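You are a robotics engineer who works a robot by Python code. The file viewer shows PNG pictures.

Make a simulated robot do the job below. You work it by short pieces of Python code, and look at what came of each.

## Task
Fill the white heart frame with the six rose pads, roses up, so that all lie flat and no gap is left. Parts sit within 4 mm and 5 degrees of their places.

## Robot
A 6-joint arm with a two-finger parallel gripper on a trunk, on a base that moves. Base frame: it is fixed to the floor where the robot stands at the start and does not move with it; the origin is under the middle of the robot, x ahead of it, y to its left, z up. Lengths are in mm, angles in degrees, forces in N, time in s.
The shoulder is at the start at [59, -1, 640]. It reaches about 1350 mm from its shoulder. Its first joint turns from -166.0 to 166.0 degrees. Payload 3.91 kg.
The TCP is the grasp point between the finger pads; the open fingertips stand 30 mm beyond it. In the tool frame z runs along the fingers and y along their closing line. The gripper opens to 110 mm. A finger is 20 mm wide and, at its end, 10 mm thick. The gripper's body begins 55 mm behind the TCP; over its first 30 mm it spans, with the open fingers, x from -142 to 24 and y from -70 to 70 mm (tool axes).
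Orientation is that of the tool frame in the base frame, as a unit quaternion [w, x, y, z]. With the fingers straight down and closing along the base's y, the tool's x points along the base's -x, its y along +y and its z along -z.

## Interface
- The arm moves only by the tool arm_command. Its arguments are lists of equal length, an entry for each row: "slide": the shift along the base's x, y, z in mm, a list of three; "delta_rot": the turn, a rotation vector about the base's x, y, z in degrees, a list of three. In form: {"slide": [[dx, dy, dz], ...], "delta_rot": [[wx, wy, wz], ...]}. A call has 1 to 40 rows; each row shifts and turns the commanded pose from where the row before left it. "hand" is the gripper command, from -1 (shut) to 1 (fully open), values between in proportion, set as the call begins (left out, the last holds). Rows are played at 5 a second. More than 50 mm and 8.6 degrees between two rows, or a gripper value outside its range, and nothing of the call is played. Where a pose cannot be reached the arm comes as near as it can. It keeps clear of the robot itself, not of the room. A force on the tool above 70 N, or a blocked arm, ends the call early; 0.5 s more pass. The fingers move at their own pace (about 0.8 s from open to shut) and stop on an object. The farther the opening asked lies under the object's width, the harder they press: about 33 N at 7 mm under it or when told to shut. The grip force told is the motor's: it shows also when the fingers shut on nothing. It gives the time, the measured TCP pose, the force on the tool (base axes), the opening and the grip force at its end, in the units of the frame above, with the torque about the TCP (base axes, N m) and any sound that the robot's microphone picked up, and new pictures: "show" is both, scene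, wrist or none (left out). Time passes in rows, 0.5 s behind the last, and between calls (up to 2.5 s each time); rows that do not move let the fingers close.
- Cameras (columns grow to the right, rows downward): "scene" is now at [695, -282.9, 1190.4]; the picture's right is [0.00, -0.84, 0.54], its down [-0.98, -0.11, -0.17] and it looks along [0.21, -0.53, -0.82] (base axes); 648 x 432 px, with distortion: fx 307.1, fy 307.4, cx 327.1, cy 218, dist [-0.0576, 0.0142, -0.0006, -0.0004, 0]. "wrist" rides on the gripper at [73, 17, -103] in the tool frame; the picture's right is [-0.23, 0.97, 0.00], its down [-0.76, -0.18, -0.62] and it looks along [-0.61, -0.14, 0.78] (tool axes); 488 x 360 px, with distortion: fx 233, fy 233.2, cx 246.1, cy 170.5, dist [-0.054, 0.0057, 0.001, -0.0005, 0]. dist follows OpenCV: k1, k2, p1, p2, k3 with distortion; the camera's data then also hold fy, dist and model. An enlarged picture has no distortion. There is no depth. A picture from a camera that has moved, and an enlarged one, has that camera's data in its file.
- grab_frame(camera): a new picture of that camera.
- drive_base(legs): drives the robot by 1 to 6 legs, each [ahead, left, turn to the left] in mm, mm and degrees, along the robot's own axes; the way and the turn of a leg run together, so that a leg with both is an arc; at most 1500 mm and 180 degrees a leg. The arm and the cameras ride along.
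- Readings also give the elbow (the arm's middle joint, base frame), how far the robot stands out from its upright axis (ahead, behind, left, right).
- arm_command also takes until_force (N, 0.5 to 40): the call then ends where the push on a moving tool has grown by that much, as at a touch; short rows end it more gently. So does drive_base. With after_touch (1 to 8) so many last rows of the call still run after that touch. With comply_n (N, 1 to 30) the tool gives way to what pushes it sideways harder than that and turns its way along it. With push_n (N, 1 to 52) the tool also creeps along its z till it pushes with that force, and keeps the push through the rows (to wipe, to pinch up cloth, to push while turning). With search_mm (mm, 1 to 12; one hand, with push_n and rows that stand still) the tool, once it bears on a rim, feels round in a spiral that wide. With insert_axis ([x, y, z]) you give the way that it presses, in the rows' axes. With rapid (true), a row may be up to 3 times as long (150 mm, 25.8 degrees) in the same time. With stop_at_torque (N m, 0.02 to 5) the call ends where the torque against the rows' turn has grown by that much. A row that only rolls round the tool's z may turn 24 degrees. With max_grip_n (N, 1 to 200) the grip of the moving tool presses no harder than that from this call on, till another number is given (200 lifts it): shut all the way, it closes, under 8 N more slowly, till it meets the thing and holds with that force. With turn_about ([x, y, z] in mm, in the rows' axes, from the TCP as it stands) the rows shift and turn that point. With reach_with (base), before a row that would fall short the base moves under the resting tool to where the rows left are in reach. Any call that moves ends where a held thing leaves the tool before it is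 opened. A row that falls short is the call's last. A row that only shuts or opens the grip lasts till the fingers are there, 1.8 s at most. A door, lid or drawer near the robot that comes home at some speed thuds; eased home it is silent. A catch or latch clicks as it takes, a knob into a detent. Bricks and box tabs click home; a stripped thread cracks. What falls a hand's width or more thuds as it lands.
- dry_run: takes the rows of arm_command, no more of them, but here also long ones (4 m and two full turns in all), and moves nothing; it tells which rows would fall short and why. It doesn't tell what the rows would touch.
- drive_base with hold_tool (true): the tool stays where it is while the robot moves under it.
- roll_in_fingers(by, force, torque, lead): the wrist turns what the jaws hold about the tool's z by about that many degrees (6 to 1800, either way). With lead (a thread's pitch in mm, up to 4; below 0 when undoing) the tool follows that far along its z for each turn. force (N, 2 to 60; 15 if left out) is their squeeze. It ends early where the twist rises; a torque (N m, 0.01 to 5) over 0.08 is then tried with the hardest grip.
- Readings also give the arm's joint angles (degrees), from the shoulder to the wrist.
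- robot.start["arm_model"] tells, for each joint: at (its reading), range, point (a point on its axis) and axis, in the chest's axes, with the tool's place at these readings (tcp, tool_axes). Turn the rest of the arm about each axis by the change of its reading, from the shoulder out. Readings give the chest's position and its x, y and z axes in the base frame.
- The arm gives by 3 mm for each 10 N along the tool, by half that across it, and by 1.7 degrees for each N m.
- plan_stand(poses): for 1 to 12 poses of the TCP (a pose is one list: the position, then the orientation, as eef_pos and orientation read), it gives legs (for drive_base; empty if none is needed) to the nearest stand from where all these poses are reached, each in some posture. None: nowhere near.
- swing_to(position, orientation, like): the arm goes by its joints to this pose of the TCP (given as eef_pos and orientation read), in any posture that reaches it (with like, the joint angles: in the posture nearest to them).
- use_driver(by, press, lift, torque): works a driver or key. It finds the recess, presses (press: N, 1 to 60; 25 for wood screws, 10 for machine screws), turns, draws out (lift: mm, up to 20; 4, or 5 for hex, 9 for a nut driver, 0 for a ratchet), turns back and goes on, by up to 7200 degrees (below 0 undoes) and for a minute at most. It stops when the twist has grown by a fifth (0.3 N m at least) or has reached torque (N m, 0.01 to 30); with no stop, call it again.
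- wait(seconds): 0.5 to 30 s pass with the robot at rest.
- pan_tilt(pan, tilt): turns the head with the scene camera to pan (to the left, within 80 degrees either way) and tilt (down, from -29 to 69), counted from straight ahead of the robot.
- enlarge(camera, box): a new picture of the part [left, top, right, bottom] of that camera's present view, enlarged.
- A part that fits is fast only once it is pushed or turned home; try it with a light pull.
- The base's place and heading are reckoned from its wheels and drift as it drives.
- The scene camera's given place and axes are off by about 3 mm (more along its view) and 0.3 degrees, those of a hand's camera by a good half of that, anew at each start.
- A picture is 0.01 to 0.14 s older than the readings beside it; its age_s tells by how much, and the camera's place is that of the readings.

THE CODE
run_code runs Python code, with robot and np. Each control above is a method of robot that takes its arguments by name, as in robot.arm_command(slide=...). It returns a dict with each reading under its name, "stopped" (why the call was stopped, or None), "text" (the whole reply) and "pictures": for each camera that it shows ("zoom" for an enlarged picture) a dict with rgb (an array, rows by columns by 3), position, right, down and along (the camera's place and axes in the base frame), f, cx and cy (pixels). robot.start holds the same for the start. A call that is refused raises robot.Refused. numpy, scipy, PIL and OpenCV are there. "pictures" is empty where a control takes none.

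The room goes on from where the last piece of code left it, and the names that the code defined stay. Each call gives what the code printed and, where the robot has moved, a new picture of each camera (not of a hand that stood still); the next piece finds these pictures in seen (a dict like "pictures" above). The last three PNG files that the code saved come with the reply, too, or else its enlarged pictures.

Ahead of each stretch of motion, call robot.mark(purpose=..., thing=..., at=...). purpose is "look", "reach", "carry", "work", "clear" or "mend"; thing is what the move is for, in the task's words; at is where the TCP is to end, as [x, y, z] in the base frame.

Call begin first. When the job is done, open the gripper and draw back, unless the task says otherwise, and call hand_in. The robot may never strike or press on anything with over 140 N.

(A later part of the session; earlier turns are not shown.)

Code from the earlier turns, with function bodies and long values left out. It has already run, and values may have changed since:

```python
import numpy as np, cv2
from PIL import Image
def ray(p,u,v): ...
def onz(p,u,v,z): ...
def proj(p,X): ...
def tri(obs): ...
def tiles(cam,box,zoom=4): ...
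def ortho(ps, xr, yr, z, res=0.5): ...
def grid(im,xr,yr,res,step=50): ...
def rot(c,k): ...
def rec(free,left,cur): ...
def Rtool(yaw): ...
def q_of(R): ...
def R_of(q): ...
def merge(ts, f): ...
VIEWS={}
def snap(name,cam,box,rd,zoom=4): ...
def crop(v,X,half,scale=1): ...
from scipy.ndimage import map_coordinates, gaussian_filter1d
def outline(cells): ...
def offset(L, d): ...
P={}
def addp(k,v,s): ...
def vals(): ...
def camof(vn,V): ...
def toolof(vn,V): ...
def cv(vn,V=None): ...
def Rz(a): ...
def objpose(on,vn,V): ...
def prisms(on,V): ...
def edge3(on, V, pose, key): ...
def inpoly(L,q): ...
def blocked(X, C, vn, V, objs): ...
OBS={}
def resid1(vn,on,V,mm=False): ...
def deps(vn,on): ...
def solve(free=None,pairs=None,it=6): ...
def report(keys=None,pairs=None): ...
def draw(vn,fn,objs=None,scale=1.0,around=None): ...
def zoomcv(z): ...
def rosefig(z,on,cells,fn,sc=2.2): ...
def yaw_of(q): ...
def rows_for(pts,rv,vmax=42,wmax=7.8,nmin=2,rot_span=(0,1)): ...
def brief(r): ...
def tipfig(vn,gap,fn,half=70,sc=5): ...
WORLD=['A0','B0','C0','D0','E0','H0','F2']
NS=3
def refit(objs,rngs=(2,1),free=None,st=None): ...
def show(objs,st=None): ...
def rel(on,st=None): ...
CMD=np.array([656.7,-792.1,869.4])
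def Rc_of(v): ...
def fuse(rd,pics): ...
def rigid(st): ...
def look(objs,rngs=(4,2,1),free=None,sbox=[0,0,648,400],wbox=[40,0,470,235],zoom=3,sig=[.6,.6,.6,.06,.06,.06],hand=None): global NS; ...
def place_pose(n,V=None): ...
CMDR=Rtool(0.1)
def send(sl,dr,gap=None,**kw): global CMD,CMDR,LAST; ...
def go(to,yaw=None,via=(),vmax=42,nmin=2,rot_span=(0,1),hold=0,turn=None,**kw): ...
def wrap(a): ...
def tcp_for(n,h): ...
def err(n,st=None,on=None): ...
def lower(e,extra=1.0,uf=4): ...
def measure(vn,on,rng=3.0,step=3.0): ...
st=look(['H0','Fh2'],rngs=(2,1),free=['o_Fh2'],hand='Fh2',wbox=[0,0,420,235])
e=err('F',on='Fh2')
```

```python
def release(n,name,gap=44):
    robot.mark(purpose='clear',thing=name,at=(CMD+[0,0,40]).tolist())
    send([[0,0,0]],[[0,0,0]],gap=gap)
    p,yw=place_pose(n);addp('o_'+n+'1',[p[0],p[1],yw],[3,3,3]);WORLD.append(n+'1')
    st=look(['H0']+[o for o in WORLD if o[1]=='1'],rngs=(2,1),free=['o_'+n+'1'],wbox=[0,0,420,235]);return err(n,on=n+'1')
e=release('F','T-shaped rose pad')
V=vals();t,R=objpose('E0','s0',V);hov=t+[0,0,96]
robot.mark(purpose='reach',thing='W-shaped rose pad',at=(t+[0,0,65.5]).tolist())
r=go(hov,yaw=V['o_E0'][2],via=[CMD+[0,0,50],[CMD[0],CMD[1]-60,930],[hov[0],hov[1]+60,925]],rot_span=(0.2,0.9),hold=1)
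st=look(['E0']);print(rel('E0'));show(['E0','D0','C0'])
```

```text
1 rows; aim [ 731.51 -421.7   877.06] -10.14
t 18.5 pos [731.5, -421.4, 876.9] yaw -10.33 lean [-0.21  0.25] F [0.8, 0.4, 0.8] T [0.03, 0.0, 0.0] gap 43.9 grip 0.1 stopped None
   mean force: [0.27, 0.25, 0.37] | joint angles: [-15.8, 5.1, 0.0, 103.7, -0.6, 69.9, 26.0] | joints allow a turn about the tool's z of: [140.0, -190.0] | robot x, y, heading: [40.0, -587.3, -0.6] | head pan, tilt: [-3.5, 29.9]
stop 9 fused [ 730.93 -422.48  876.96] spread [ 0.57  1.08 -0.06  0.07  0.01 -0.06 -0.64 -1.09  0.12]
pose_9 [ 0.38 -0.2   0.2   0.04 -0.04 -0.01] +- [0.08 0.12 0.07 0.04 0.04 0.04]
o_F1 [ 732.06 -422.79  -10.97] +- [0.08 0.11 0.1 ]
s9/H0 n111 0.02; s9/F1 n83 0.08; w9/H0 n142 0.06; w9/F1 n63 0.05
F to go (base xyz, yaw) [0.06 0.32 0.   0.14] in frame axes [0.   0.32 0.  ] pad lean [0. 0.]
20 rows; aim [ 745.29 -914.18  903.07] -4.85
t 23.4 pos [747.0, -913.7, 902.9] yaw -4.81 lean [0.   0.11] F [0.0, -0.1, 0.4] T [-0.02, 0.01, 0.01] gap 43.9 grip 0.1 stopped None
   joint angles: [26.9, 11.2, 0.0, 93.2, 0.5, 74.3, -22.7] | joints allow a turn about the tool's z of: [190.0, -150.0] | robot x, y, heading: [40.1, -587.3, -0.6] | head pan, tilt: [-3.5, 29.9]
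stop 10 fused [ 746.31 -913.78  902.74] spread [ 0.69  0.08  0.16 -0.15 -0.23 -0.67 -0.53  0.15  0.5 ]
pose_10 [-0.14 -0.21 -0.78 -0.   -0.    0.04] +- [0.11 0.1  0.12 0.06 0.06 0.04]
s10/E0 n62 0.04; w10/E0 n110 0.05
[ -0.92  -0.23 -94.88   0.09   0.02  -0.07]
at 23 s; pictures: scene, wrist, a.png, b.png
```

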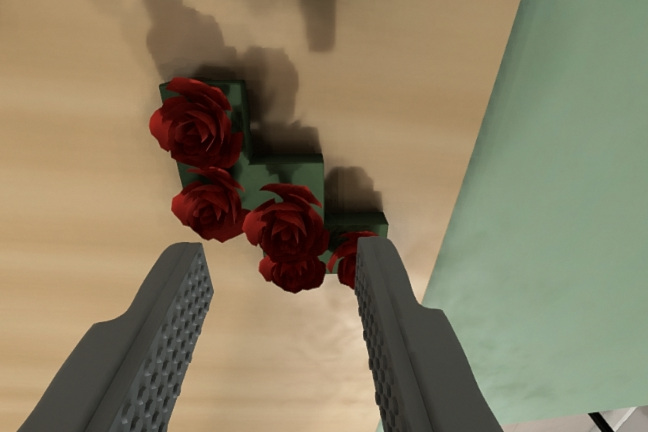

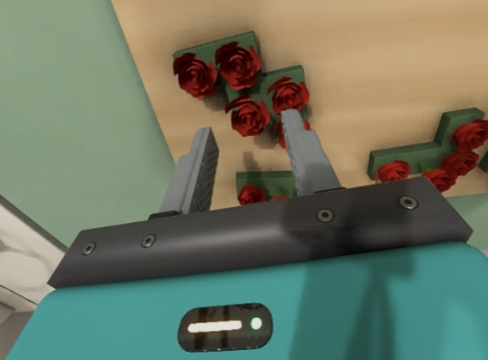

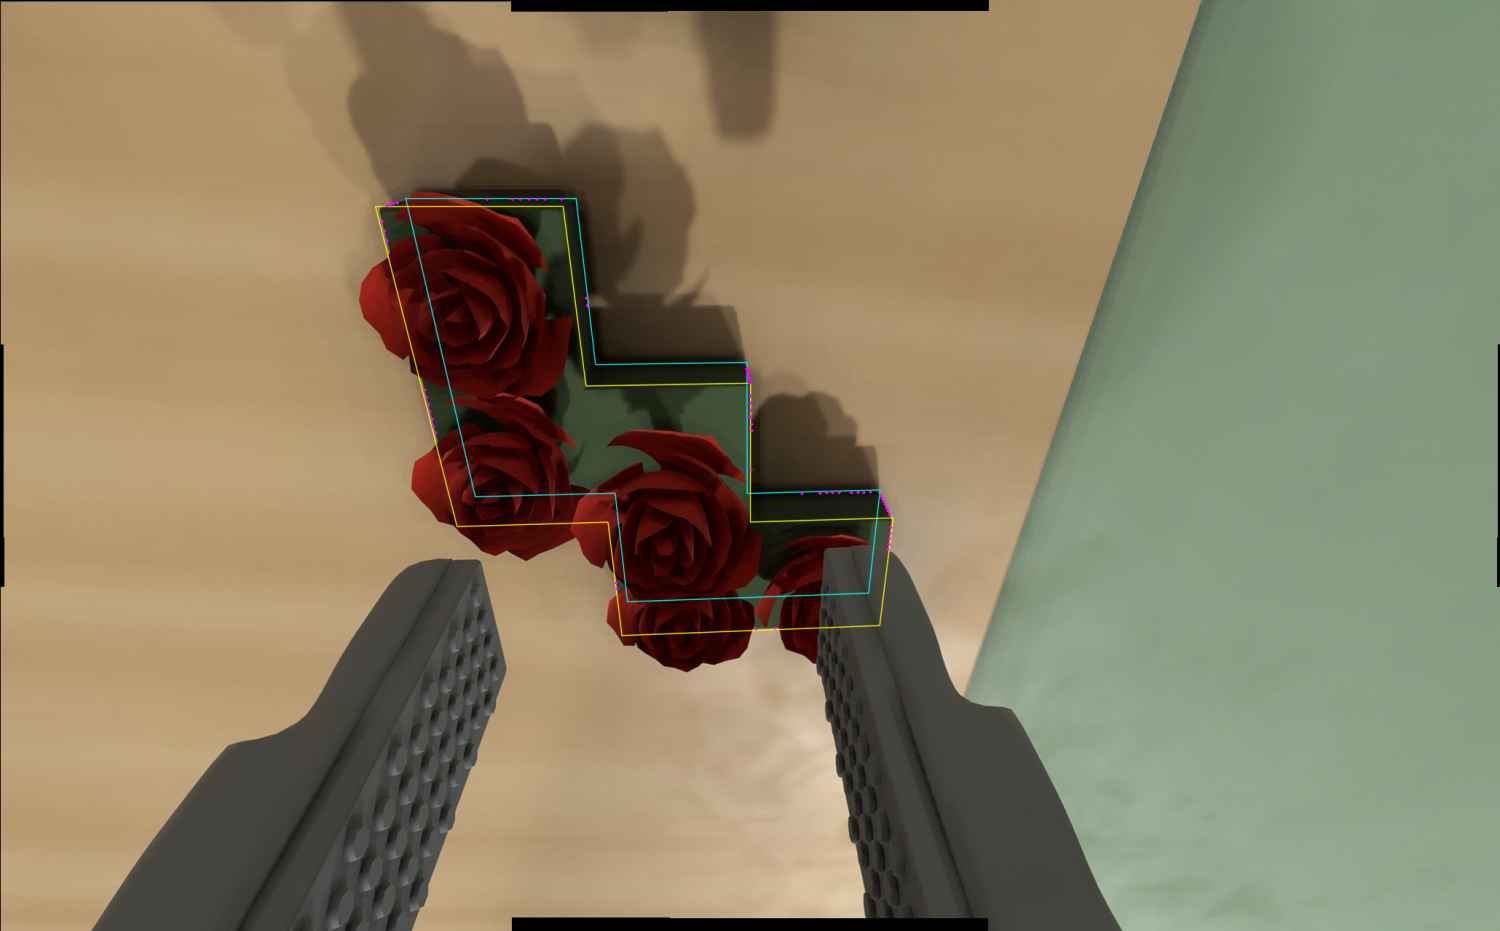

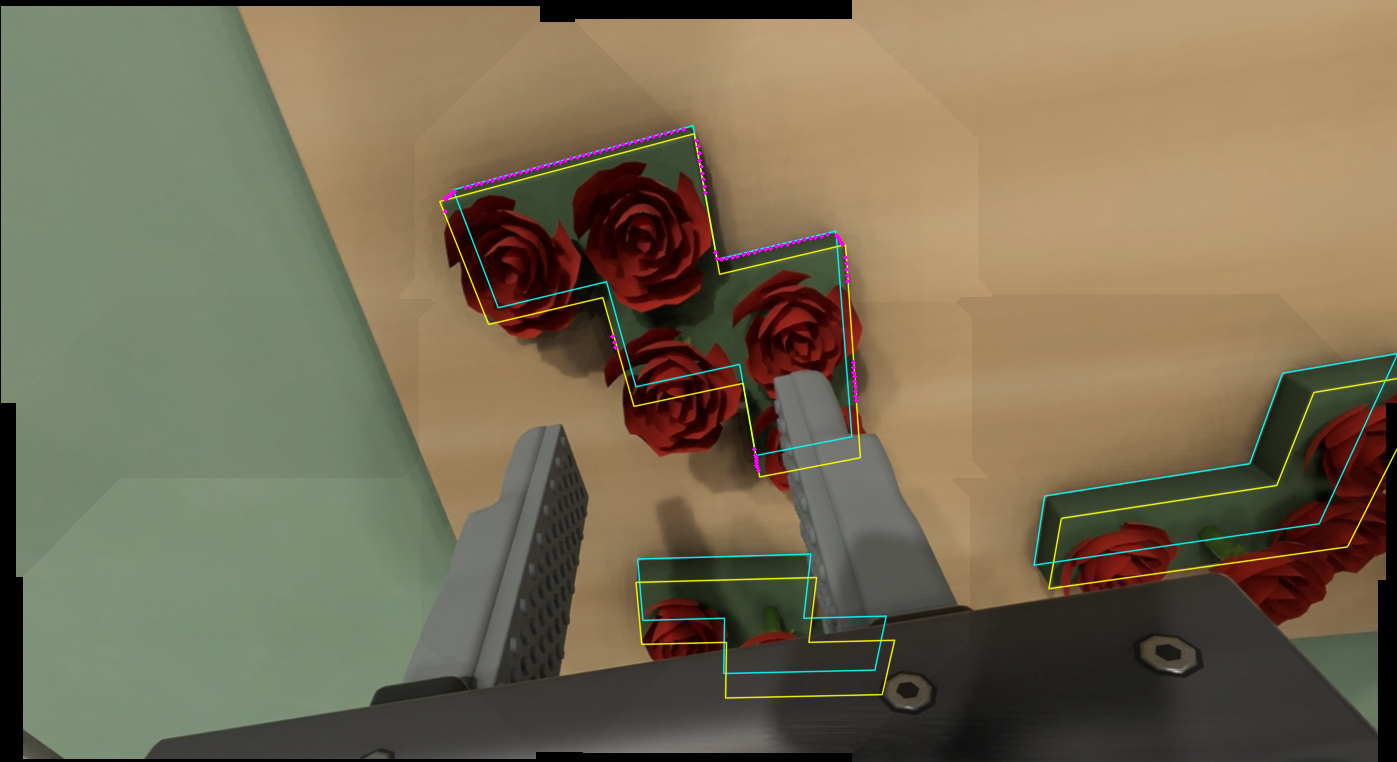

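```python
def grasp(n,on,off=(0,0),dyaw=0,hz=65.0):
    V=vals();t,R=objpose(on,'s0',V);tgt=t+R@np.array([off[0],off[1],0])+[0,0,hz]
    tt,_=toolof('s'+str(NS),V);bias=0.5*(tt-CMD);bias[2]=0
    r=go(tgt-bias,yaw=wrap(V['o_'+on][2]+dyaw),vmax=10,until_force=5)
    if r['stopped']: return None
    look([on],rngs=(2,1));h=rel(on);print('pad in tool',h)
    if np.linalg.norm((h[:3]+Rz(h[5])@[off[0],off[1],0])[:2])>2.5 or min(sum(len(x[2]) for x in OBS[(c+str(NS),on)]) for c in 'sw')<15: print('NOT CLOSING');return None
    send([[0,0,0]],[[0,0,0]],hand=-1,max_grip_n=15)
    addp('o_'+n+'h',h,[2,2,2,2,2,3]);WORLD.remove(on);return h
h=grasp('E','E0')
Image.fromarray(cv2.resize(VIEWS['s'+str(NS)]['rgb'],None,fx=.4,fy=.4,interpolation=cv2.INTER_AREA)).save('a.png')
```

```text
5 rows; aim [ 744.85 -914.27  872.07] -4.85
t 25.2 pos [744.0, -914.4, 871.2] yaw -4.81 lean [0. 0.] F [-0.9, 0.4, 0.6] T [0.06, 0.03, 0.01] gap 43.9 grip 0.0 stopped None
   joint angles: [27.0, 11.8, 0.0, 95.7, 0.5, 71.3, -22.7] | joints allow a turn about the tool's z of: [190.0, -150.0] | robot x, y, heading: [40.1, -587.3, -0.6] | head pan, tilt: [-3.5, 29.9]
stop 11 fused [ 744.69 -914.37  871.86] spread [-0.69 -0.03 -0.66  0.56 -0.06 -0.35  0.13  0.09  1.01]
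pose_11 [ 0.52  0.02 -0.39 -0.   -0.01  0.04] +- [0.08 0.07 0.13 0.06 0.06 0.05]
s11/E0 n48 0.06; w11/E0 n105 0.04
pad in tool [  0.06   0.09 -64.4   -0.01  -0.    -0.05]
1 rows; aim [ 744.85 -914.27  872.07] -4.85
t 26.9 pos [744.1, -914.1, 871.3] yaw -5.16 lean [0. 0.] F [-2.2, -0.8, 4.4] T [0.12, -0.02, 0.12] gap 26.6 grip 13.2 stopped None
   mean force: [-1.01, -0.37, 3.1] | joint angles: [26.9, 11.8, 0.0, 95.7, 0.5, 71.4, -22.4] | joints allow a turn about the tool's z of: [190.0, -150.0] | robot x, y, heading: [40.0, -587.3, -0.6] | head pan, tilt: [-3.5, 29.9]
at 27 s; pictures: scene, wrist, a.png
```

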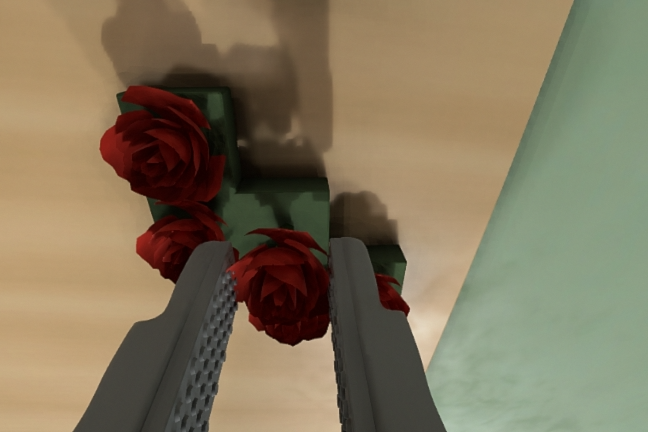

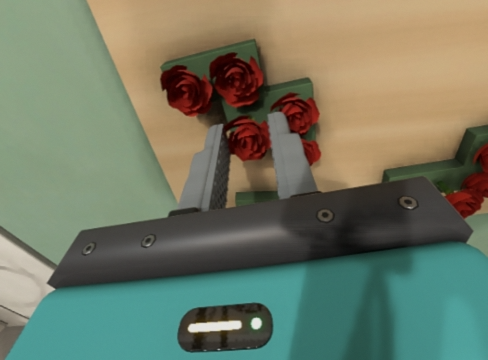

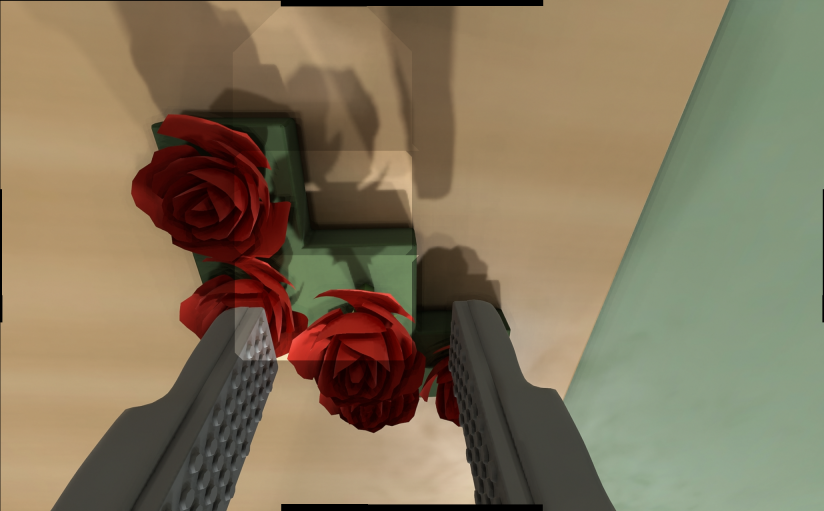

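```python
def inhand(n):
    look([n+'h'],rngs=(3,2,1),free=['o_'+n+'h'],hand=n+'h');return P['o_'+n+'h'][0].copy()
h=inhand('E')
def carry(n,name,h,top=930,turn=None,span=(0.15,0.9),mid=None):
    p,ty=tcp_for(n,h);print('place',p,ty);robot.mark(purpose='carry',thing=name,at=p.tolist())
    hov=p+[0,0,HOV[n]];d=(hov-CMD)[:2];u=d/np.linalg.norm(d)
    via=[[CMD[0],CMD[1],top-5],[*(CMD[:2]+u*50),top]]+(mid or [])+[[*(hov[:2]-u*40),top],[hov[0],hov[1],top-3]]
    if turn is not None:
        turn=turn+wrap(ty-yaw_of(q_of(CMDR))-turn);return go(hov,turn=turn,via=via,rot_span=span,hold=2)
    return go(hov,yaw=ty,via=via,rot_span=span,hold=2)
HOV={'E':21}
```

```text
stop 12 fused [ 744.95 -914.04  871.79] spread [-0.85 -0.06 -0.49  0.53 -0.09 -0.16  0.31  0.14  0.66]
pose_12 [ 0.  0.  0.  0. -0. -0.] +- [0.6  0.6  0.6  0.06 0.06 0.06]
o_Eh [ -0.08  -0.47 -64.24  -0.29  -0.02  -0.34] +- [0.08 0.05 0.12 0.32 0.45 0.07]
s12/Eh n55 0.04; w12/Eh n102 0.05
at 27 s; pictures: 350_zoom.png, 351_zoom.png, 352_zoom.png
```

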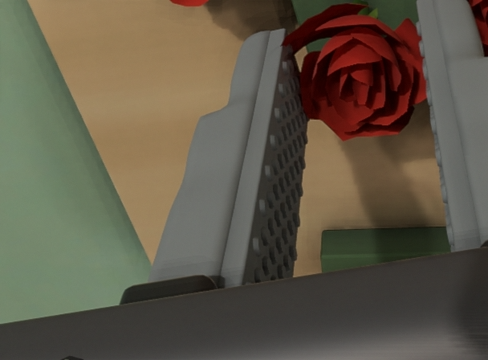

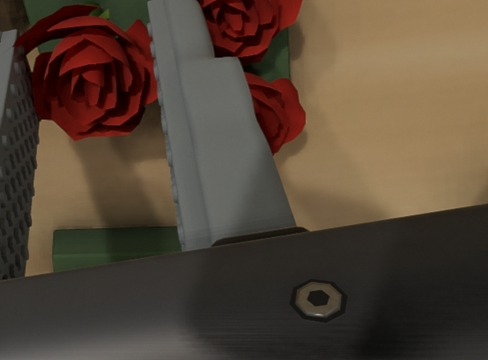

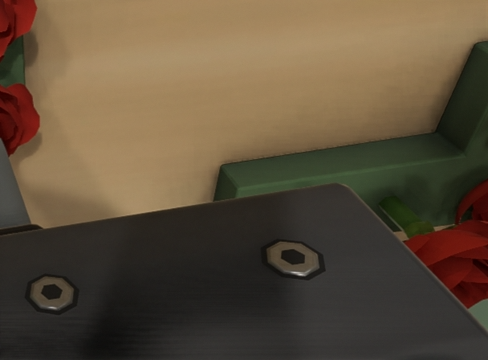

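```python
HOV={'E':42,'C':56,'D':56,'A':56,'B':56}
r=carry('E','W-shaped rose pad',h,top=950)
def gauge(n,rngs=(2.5,1),new=False):
    on=n+'h'
    k=len([q for q in P if q.startswith('o_'+on)]);prev=on if k==1 else on+str(k-1);on=on+str(k)
    addp('o_'+on,P['o_'+prev][0],[1,1,1,1,1,1])
    placed=[o for o in WORLD if o[1]=='1']
    st=look(['H0',on],rngs=rngs,free=['o_'+on],hand=on,wbox=[0,0,488,235]);e=err(n,on=on);print('true tcp - aim',toolof('s'+st,vals())[0]-CMD)
    show(['H0',on]+placed);return e
e=gauge('E')
```

```text
place [ 669.43 -409.99  880.17] -10.489221610456696
23 rows; aim [ 669.43 -409.99  922.17] -10.49
t 32.0 pos [669.1, -409.0, 921.9] yaw -10.33 lean [-0.24 -0.09] F [-0.1, 0.1, 0.0] T [-0.02, 0.01, 0.01] gap 26.8 grip 12.6 stopped None
   mean force: [0.31, -0.03, -0.64] | joint angles: [-18.5, -1.0, 0.0, 105.9, -0.3, 73.8, 28.6] | joints allow a turn about the tool's z of: [140.0, -200.0] | robot x, y, heading: [40.1, -587.3, -0.6] | head pan, tilt: [-3.5, 29.9]
stop 13 fused [ 669.3  -409.53  921.73] spread [-0.2   0.53  0.17  0.51 -0.14 -0.3  -0.31 -0.39  0.13]
pose_13 [ 0.91 -0.15 -0.16 -0.02 -0.01 -0.04] +- [0.11 0.16 0.13 0.05 0.05 0.04]
o_Eh1 [ -0.07  -0.44 -64.07  -0.26  -0.05  -0.37] +- [0.07 0.05 0.11 0.29 0.42 0.07]
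s13/H0 n116 0.06; s13/Eh1 n115 0.07; w13/H0 n198 0.04; w13/Eh1 n111 0.17
E to go (base xyz, yaw) [ -0.96  -0.53 -41.57  -0.02] in frame axes [ -0.85  -0.75 -41.57] pad lean [-0.16  0.14]
true tcp - aim [ 0.78  0.31 -0.6 ]
at 32 s; pictures: scene, wrist, a.png, b.png
```

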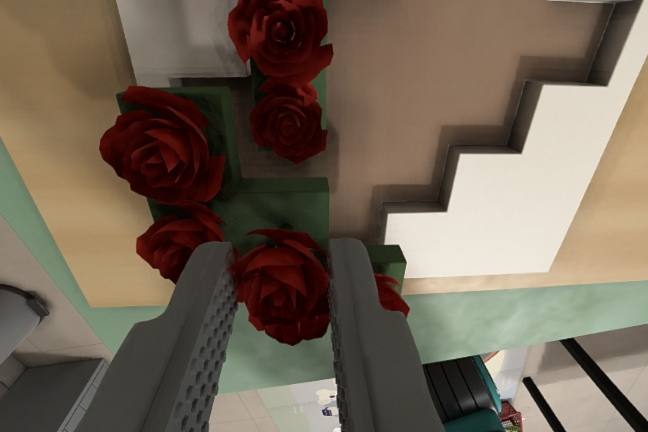

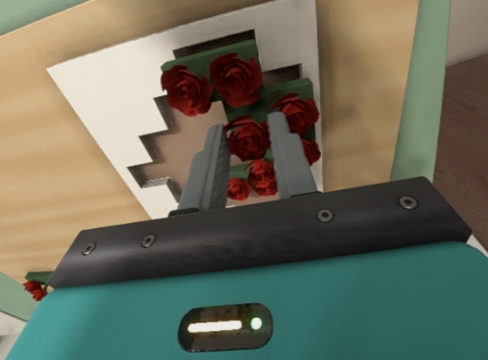

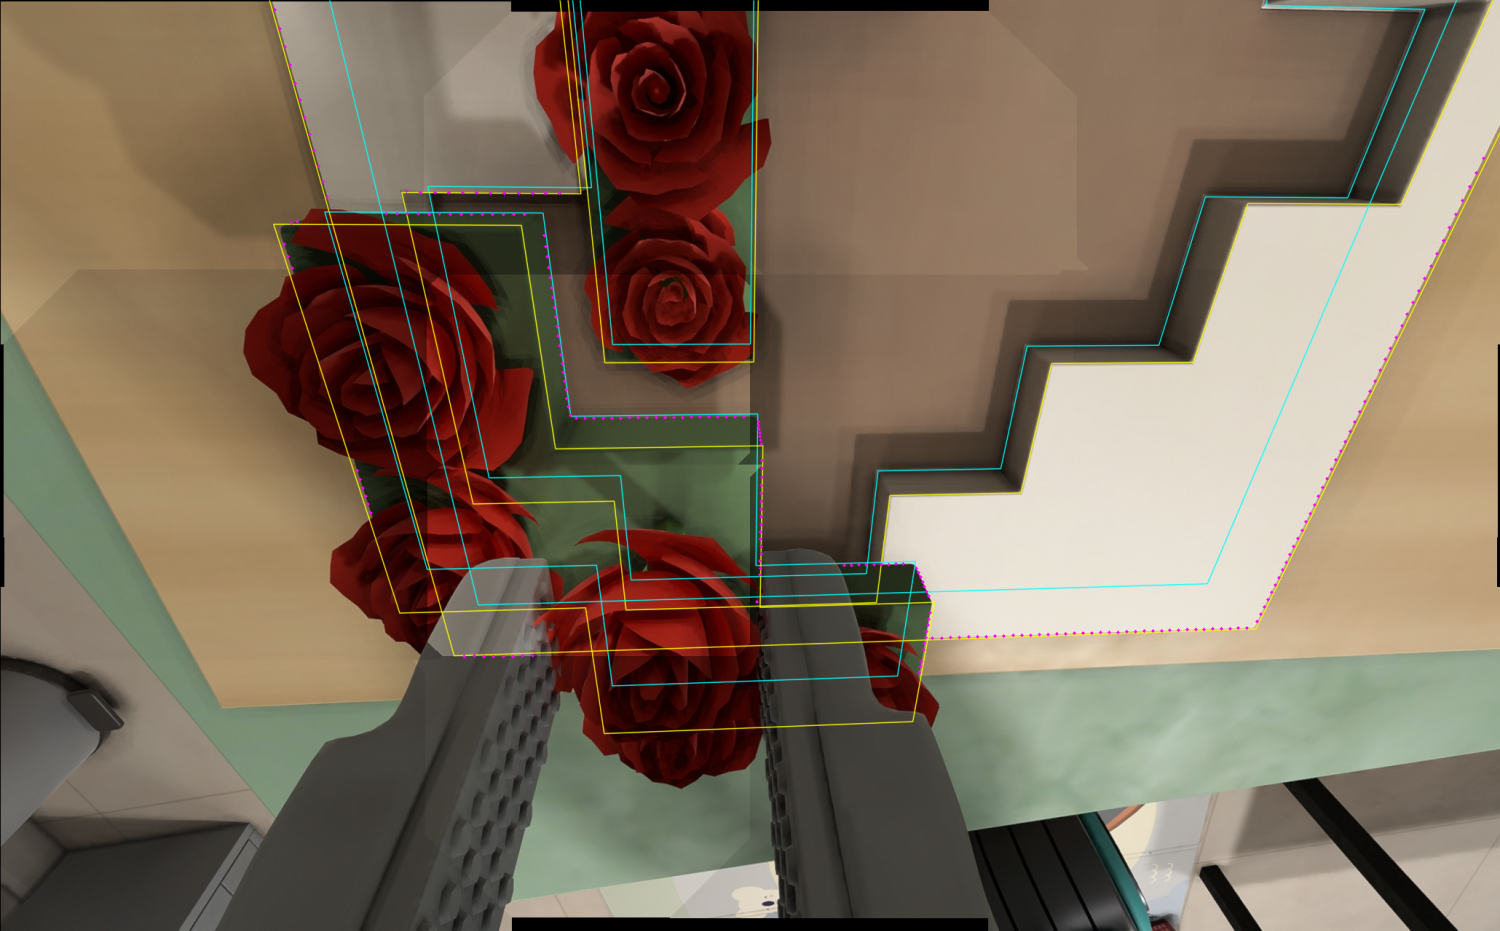

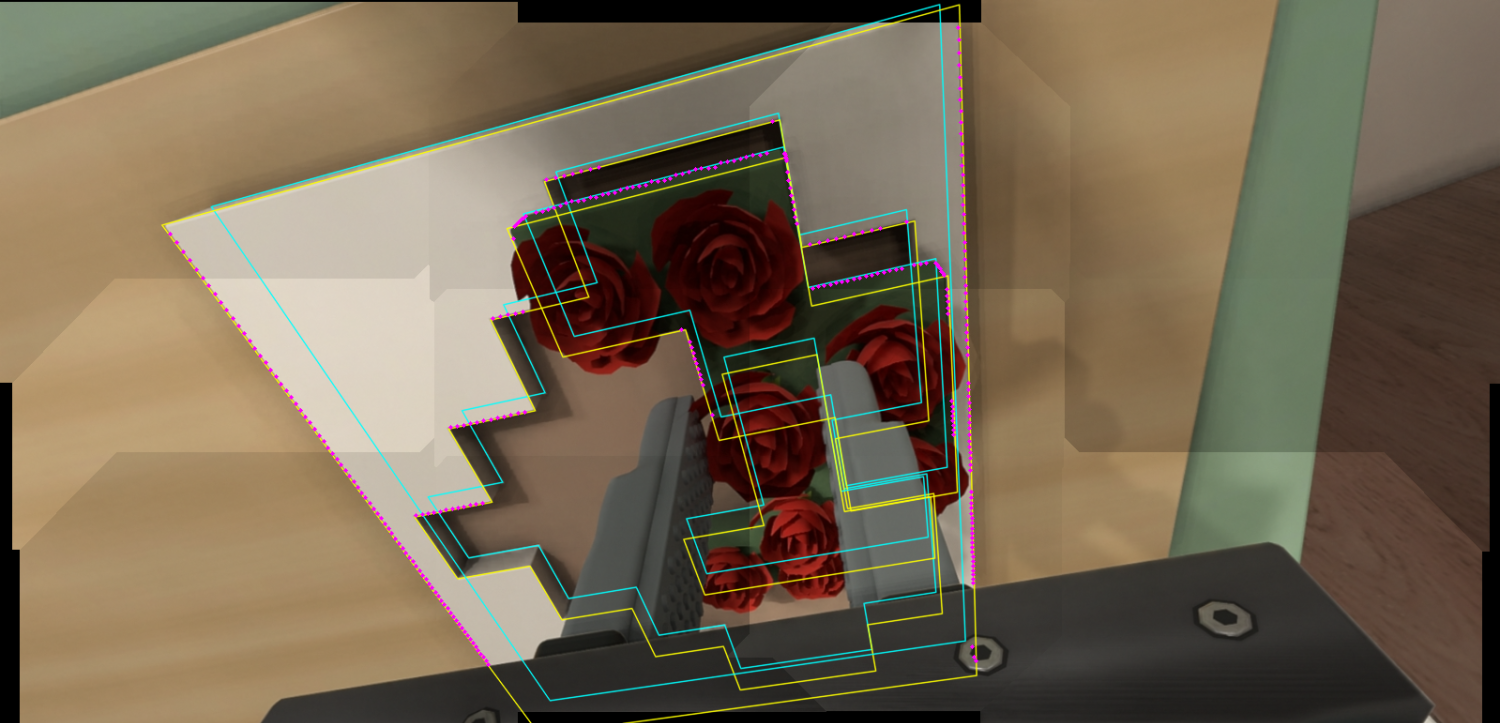

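```python
def step(e,left,k=1.0,vz=7.0,hold=1,**kw):
    d=-e[2]-left;n=max(3,int(np.ceil(1.5*d/vz)));u=np.linspace(0,1,n+1);z=np.diff(u*u*(3-2*u))*d
    sl=np.zeros((n+hold,3));sl[:n,2]=-z;dr=np.zeros((n+hold,3))
    for i,w in enumerate((0.7,0.3)): sl[i,:2]=k*w*e[:2];dr[i,2]=k*w*e[3]
    return send(sl,dr,**kw)
r=step(e,17,k=0.8,vz=10)
e=gauge('E')
```

```text
5 rows; aim [ 668.66 -410.42  897.6 ] -10.51
t 33.2 pos [669.3, -411.2, 897.0] yaw -10.33 lean [-0.24 -0.09] F [0.0, 1.1, -0.3] T [-0.03, -0.02, 0.01] gap 26.8 grip 12.9 stopped None
   joint angles: [-18.4, -0.7, 0.0, 108.1, -0.3, 71.3, 28.5] | joints allow a turn about the tool's z of: [140.0, -200.0] | robot x, y, heading: [40.1, -587.3, -0.6] | head pan, tilt: [-3.5, 29.9]
stop 14 fused [ 668.79 -411.4   897.13] spread [ 0.51  0.2  -0.13 -0.15  0.06 -0.05 -0.35 -0.25  0.17]
pose_14 [ 0.23 -0.08  0.22  0.    0.01 -0.02] +- [0.1  0.15 0.11 0.05 0.05 0.04]
o_Eh2 [ -0.14  -0.46 -64.22  -0.27  -0.06  -0.33] +- [0.08 0.06 0.13 0.31 0.44 0.08]
s14/H0 n106 0.05; s14/Eh2 n71 0.09; w14/H0 n172 0.07; w14/Eh2 n46 0.15
E to go (base xyz, yaw) [  0.3    1.25 -17.2   -0.05] in frame axes [  0.06   1.26 -17.2 ] pad lean [-0.17  0.12]
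true tcp - aim [ 0.36 -1.06 -0.26]
at 33 s; pictures: scene, wrist, a.png, b.png
```

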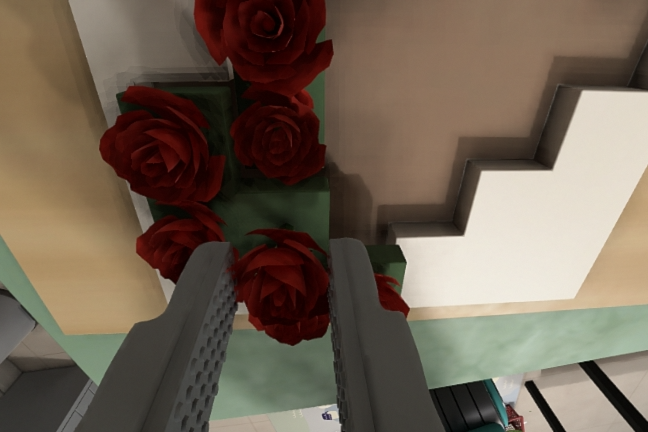

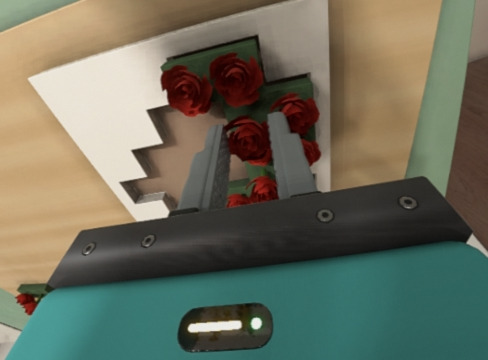

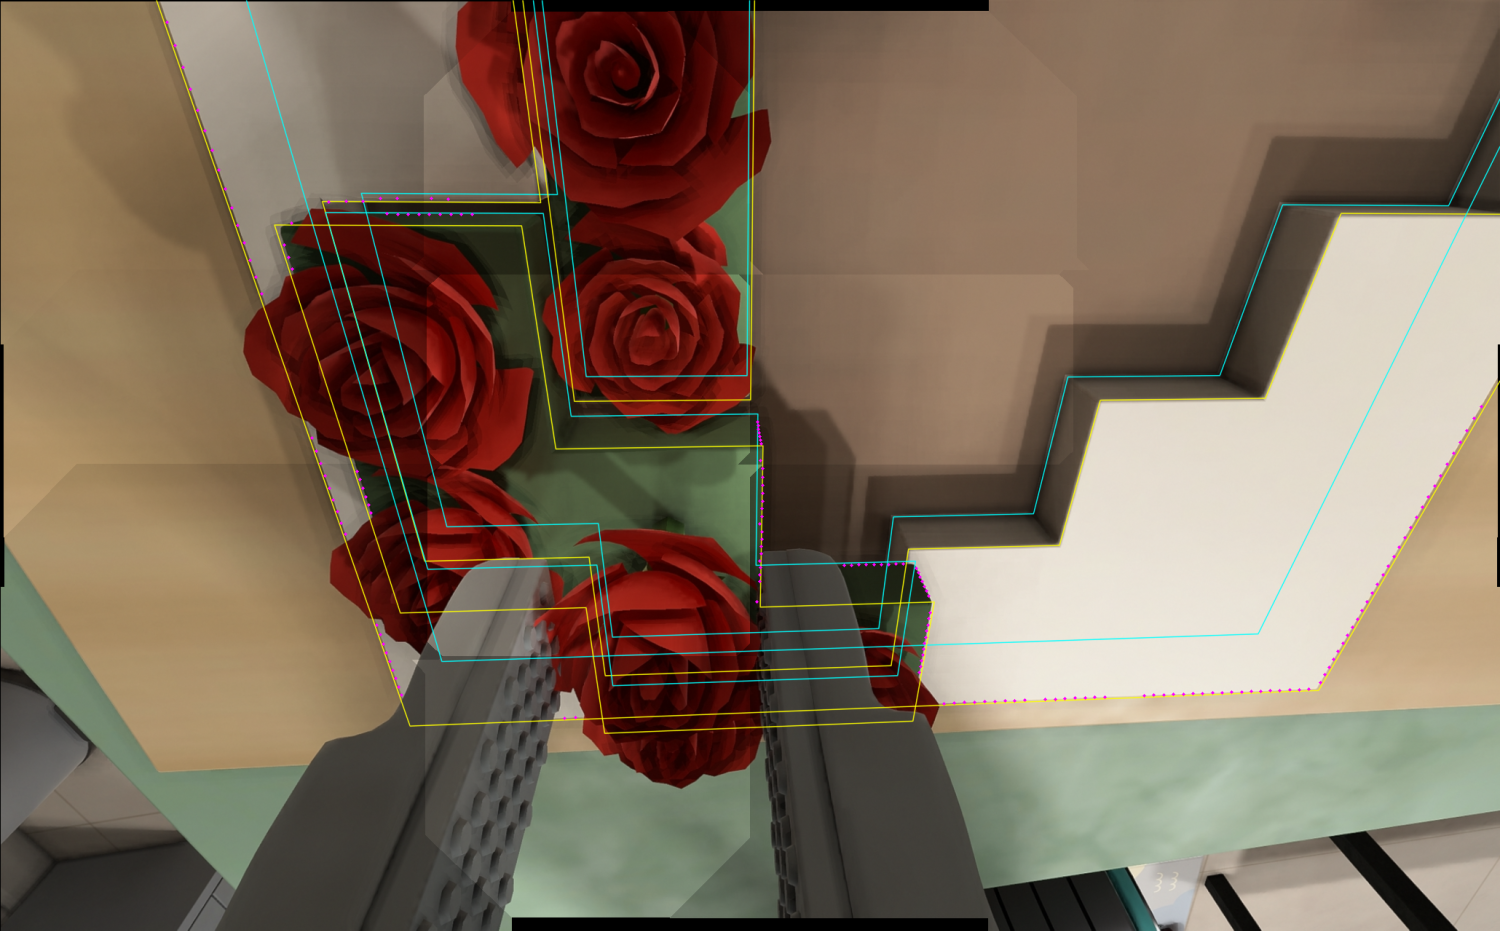

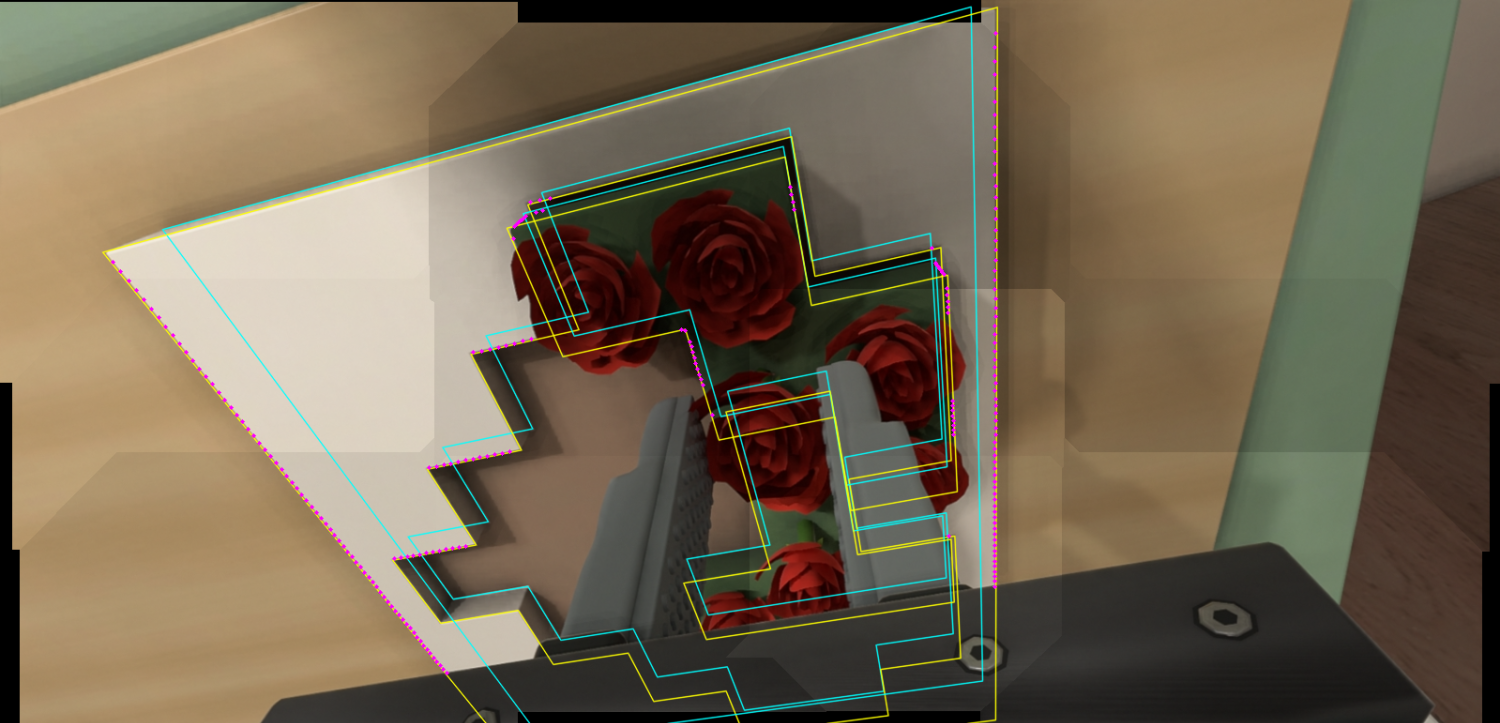

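```python
r=send([[0.7*e[0],0.7*e[1],-1.3],[0,0,-1.2],[0,0,0]],[[0,0,0]]*3)
e=gauge('E')
```

```text
3 rows; aim [ 668.87 -409.55  895.1 ] -10.51
t 33.9 pos [668.2, -409.5, 893.8] yaw -10.33 lean [-0.24 -0.09] F [-0.3, 0.0, -0.4] T [0.04, -0.03, 0.03] gap 26.8 grip 12.7 stopped None
   joint angles: [-18.5, -0.5, 0.0, 108.3, -0.3, 70.9, 28.6] | joints allow a turn about the tool's z of: [140.0, -200.0] | robot x, y, heading: [40.1, -587.3, -0.6] | head pan, tilt: [-3.5, 29.9]
stop 15 fused [ 668.73 -410.14  894.66] spread [-0.53  0.64 -0.86  0.2  -0.06 -0.68  0.33 -0.59  1.54]
pose_15 [ 0.43 -0.15 -0.4   0.02  0.   -0.03] +- [0.12 0.15 0.12 0.05 0.05 0.05]
o_Eh3 [ -0.04  -0.49 -64.13  -0.28  -0.25  -0.49] +- [0.09 0.06 0.13 0.32 0.44 0.09]
s15/H0 n102 0.03; s15/Eh3 n68 0.06; w15/H0 n170 0.02; w15/Eh3 n52 0.15
E to go (base xyz, yaw) [  0.06   0.12 -14.2    0.06] in frame axes [  0.04   0.12 -14.2 ] pad lean [-0.36  0.14]
true tcp - aim [ 0.29 -0.75 -0.84]
at 34 s; pictures: scene, wrist, a.png, b.png
```

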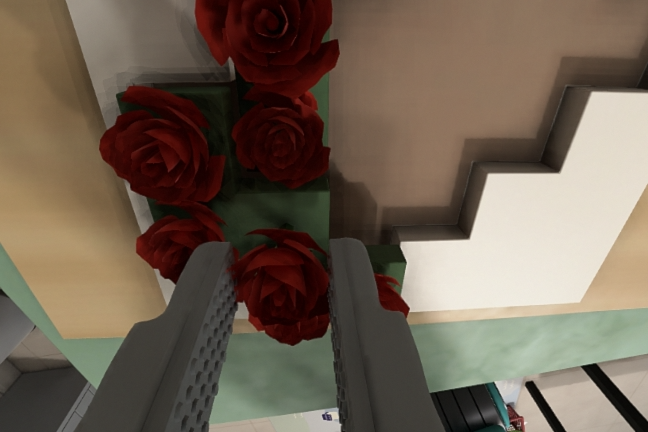

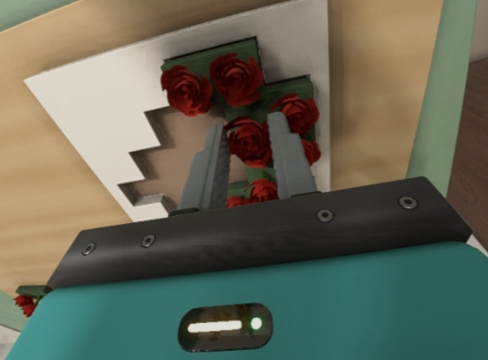

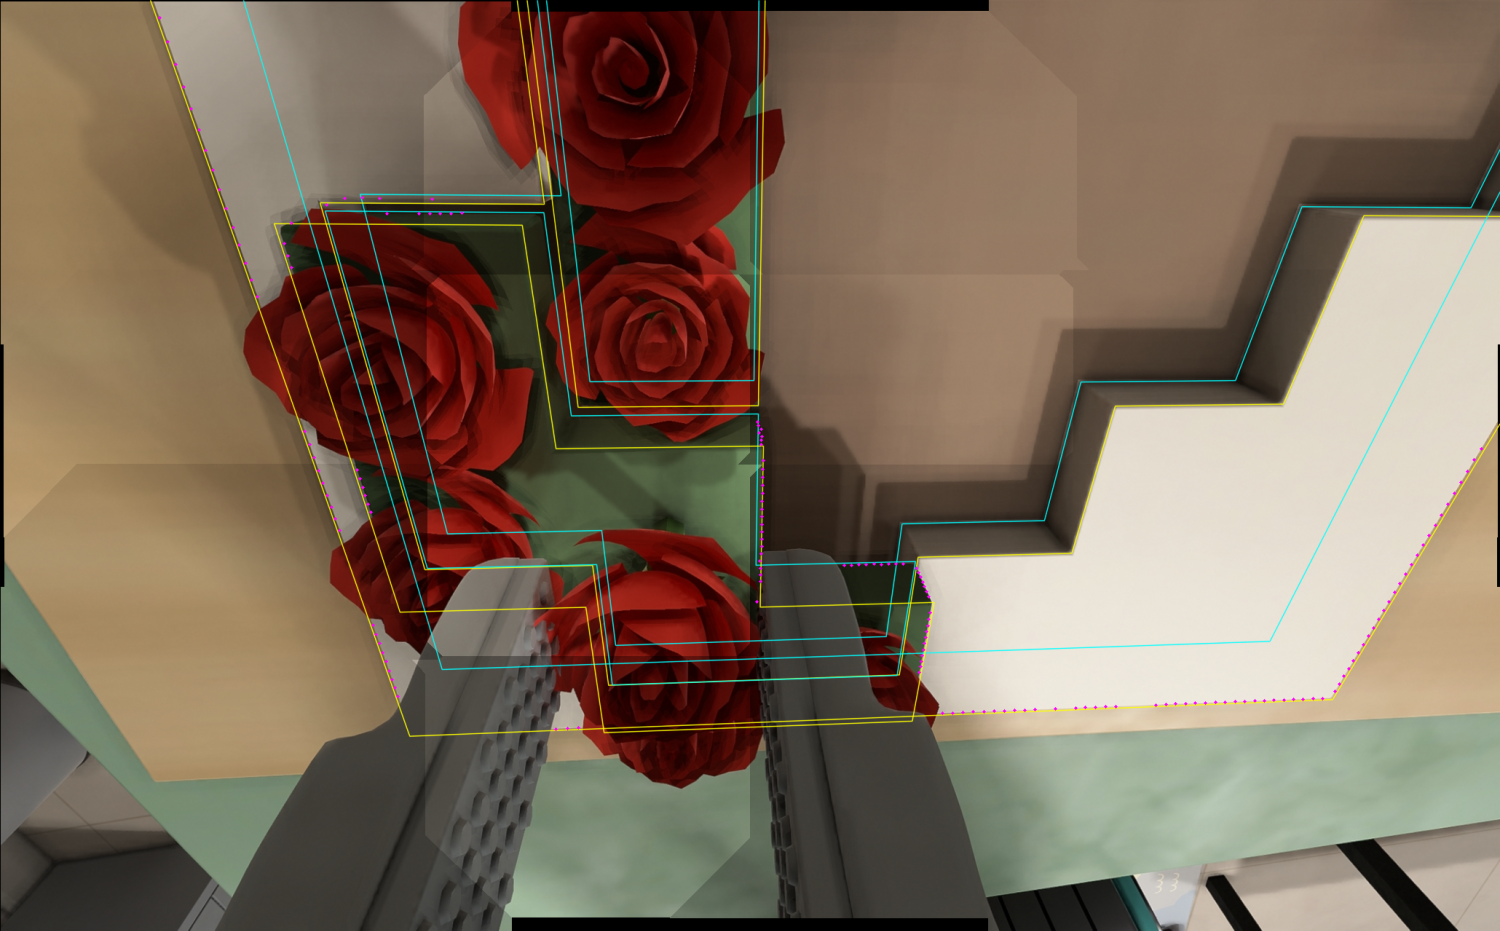

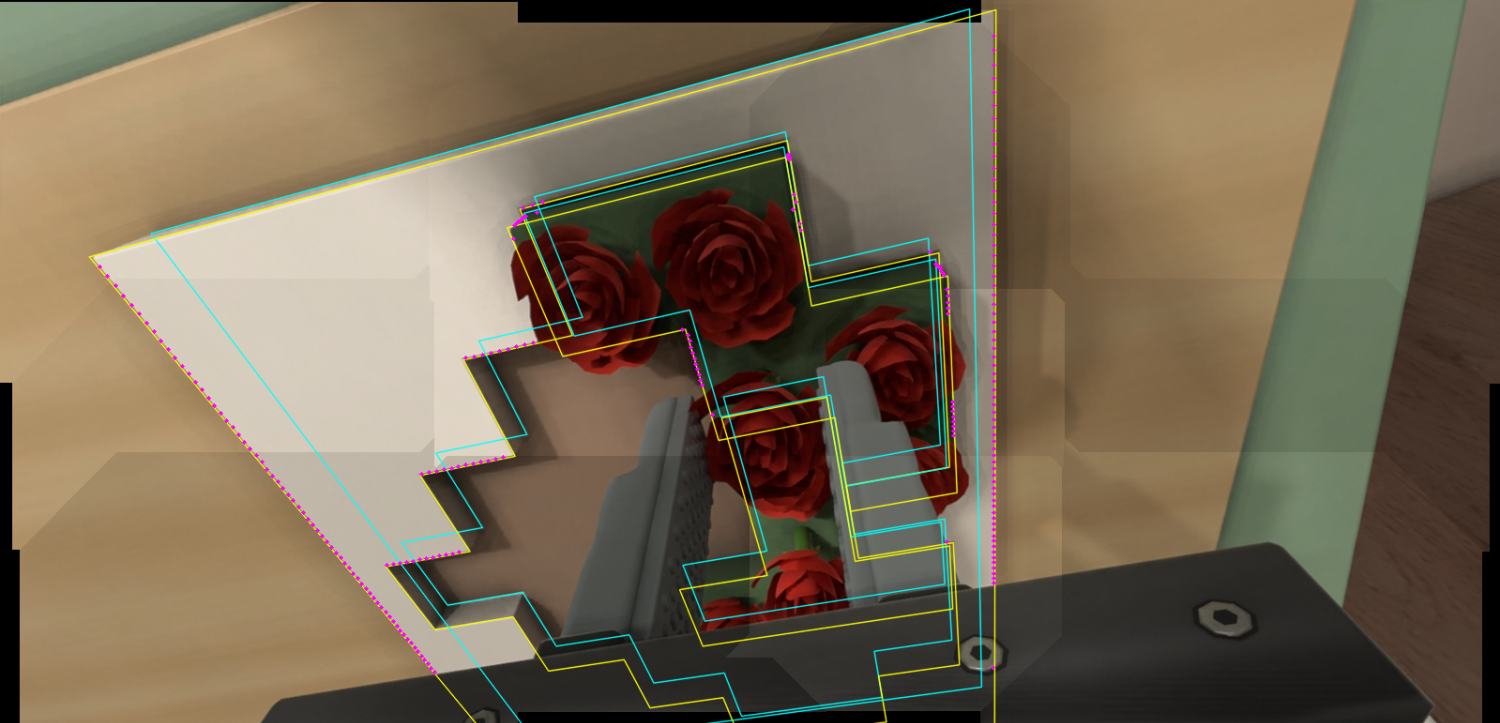

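```python
r=step(e,0.1,k=0.5,vz=4.5,until_force=4)
e=gauge('E')
```

```text
6 rows; aim [ 668.9  -409.49  881.  ] -10.48
t 35.3 pos [670.9, -409.4, 880.9] yaw -10.33 lean [-0.13 -0.22] F [-1.3, -0.4, 0.8] T [-0.01, 0.02, 0.02] gap 26.8 grip 13.0 stopped None
   joint angles: [-18.4, -0.1, 0.0, 109.3, -0.2, 69.5, 28.5] | joints allow a turn about the tool's z of: [140.0, -200.0] | robot x, y, heading: [40.1, -587.3, -0.6] | head pan, tilt: [-3.5, 29.9]
stop 16 fused [ 670.2  -410.25  880.29] spread [ 0.7   0.85  0.61 -0.11  0.35 -0.71 -0.59 -1.2   0.1 ]
pose_16 [ 0.23  0.15 -0.37  0.01  0.   -0.02] +- [0.09 0.14 0.1  0.05 0.05 0.04]
o_Eh4 [  0.11  -0.49 -64.02  -0.52  -0.4   -0.75] +- [0.13 0.07 0.15 0.34 0.5  0.11]
s16/H0 n106 0.03; s16/Eh4 n42 0.06; w16/H0 n177 0.05; w16/Eh4 n51 0.19
E to go (base xyz, yaw) [-1.28 -0.13  0.04  0.37] in frame axes [-1.23 -0.37  0.04] pad lean [-0.43  0.32]
true tcp - aim [ 1.53 -0.61 -1.09]
at 35 s; pictures: scene, wrist, a.png, b.png
```

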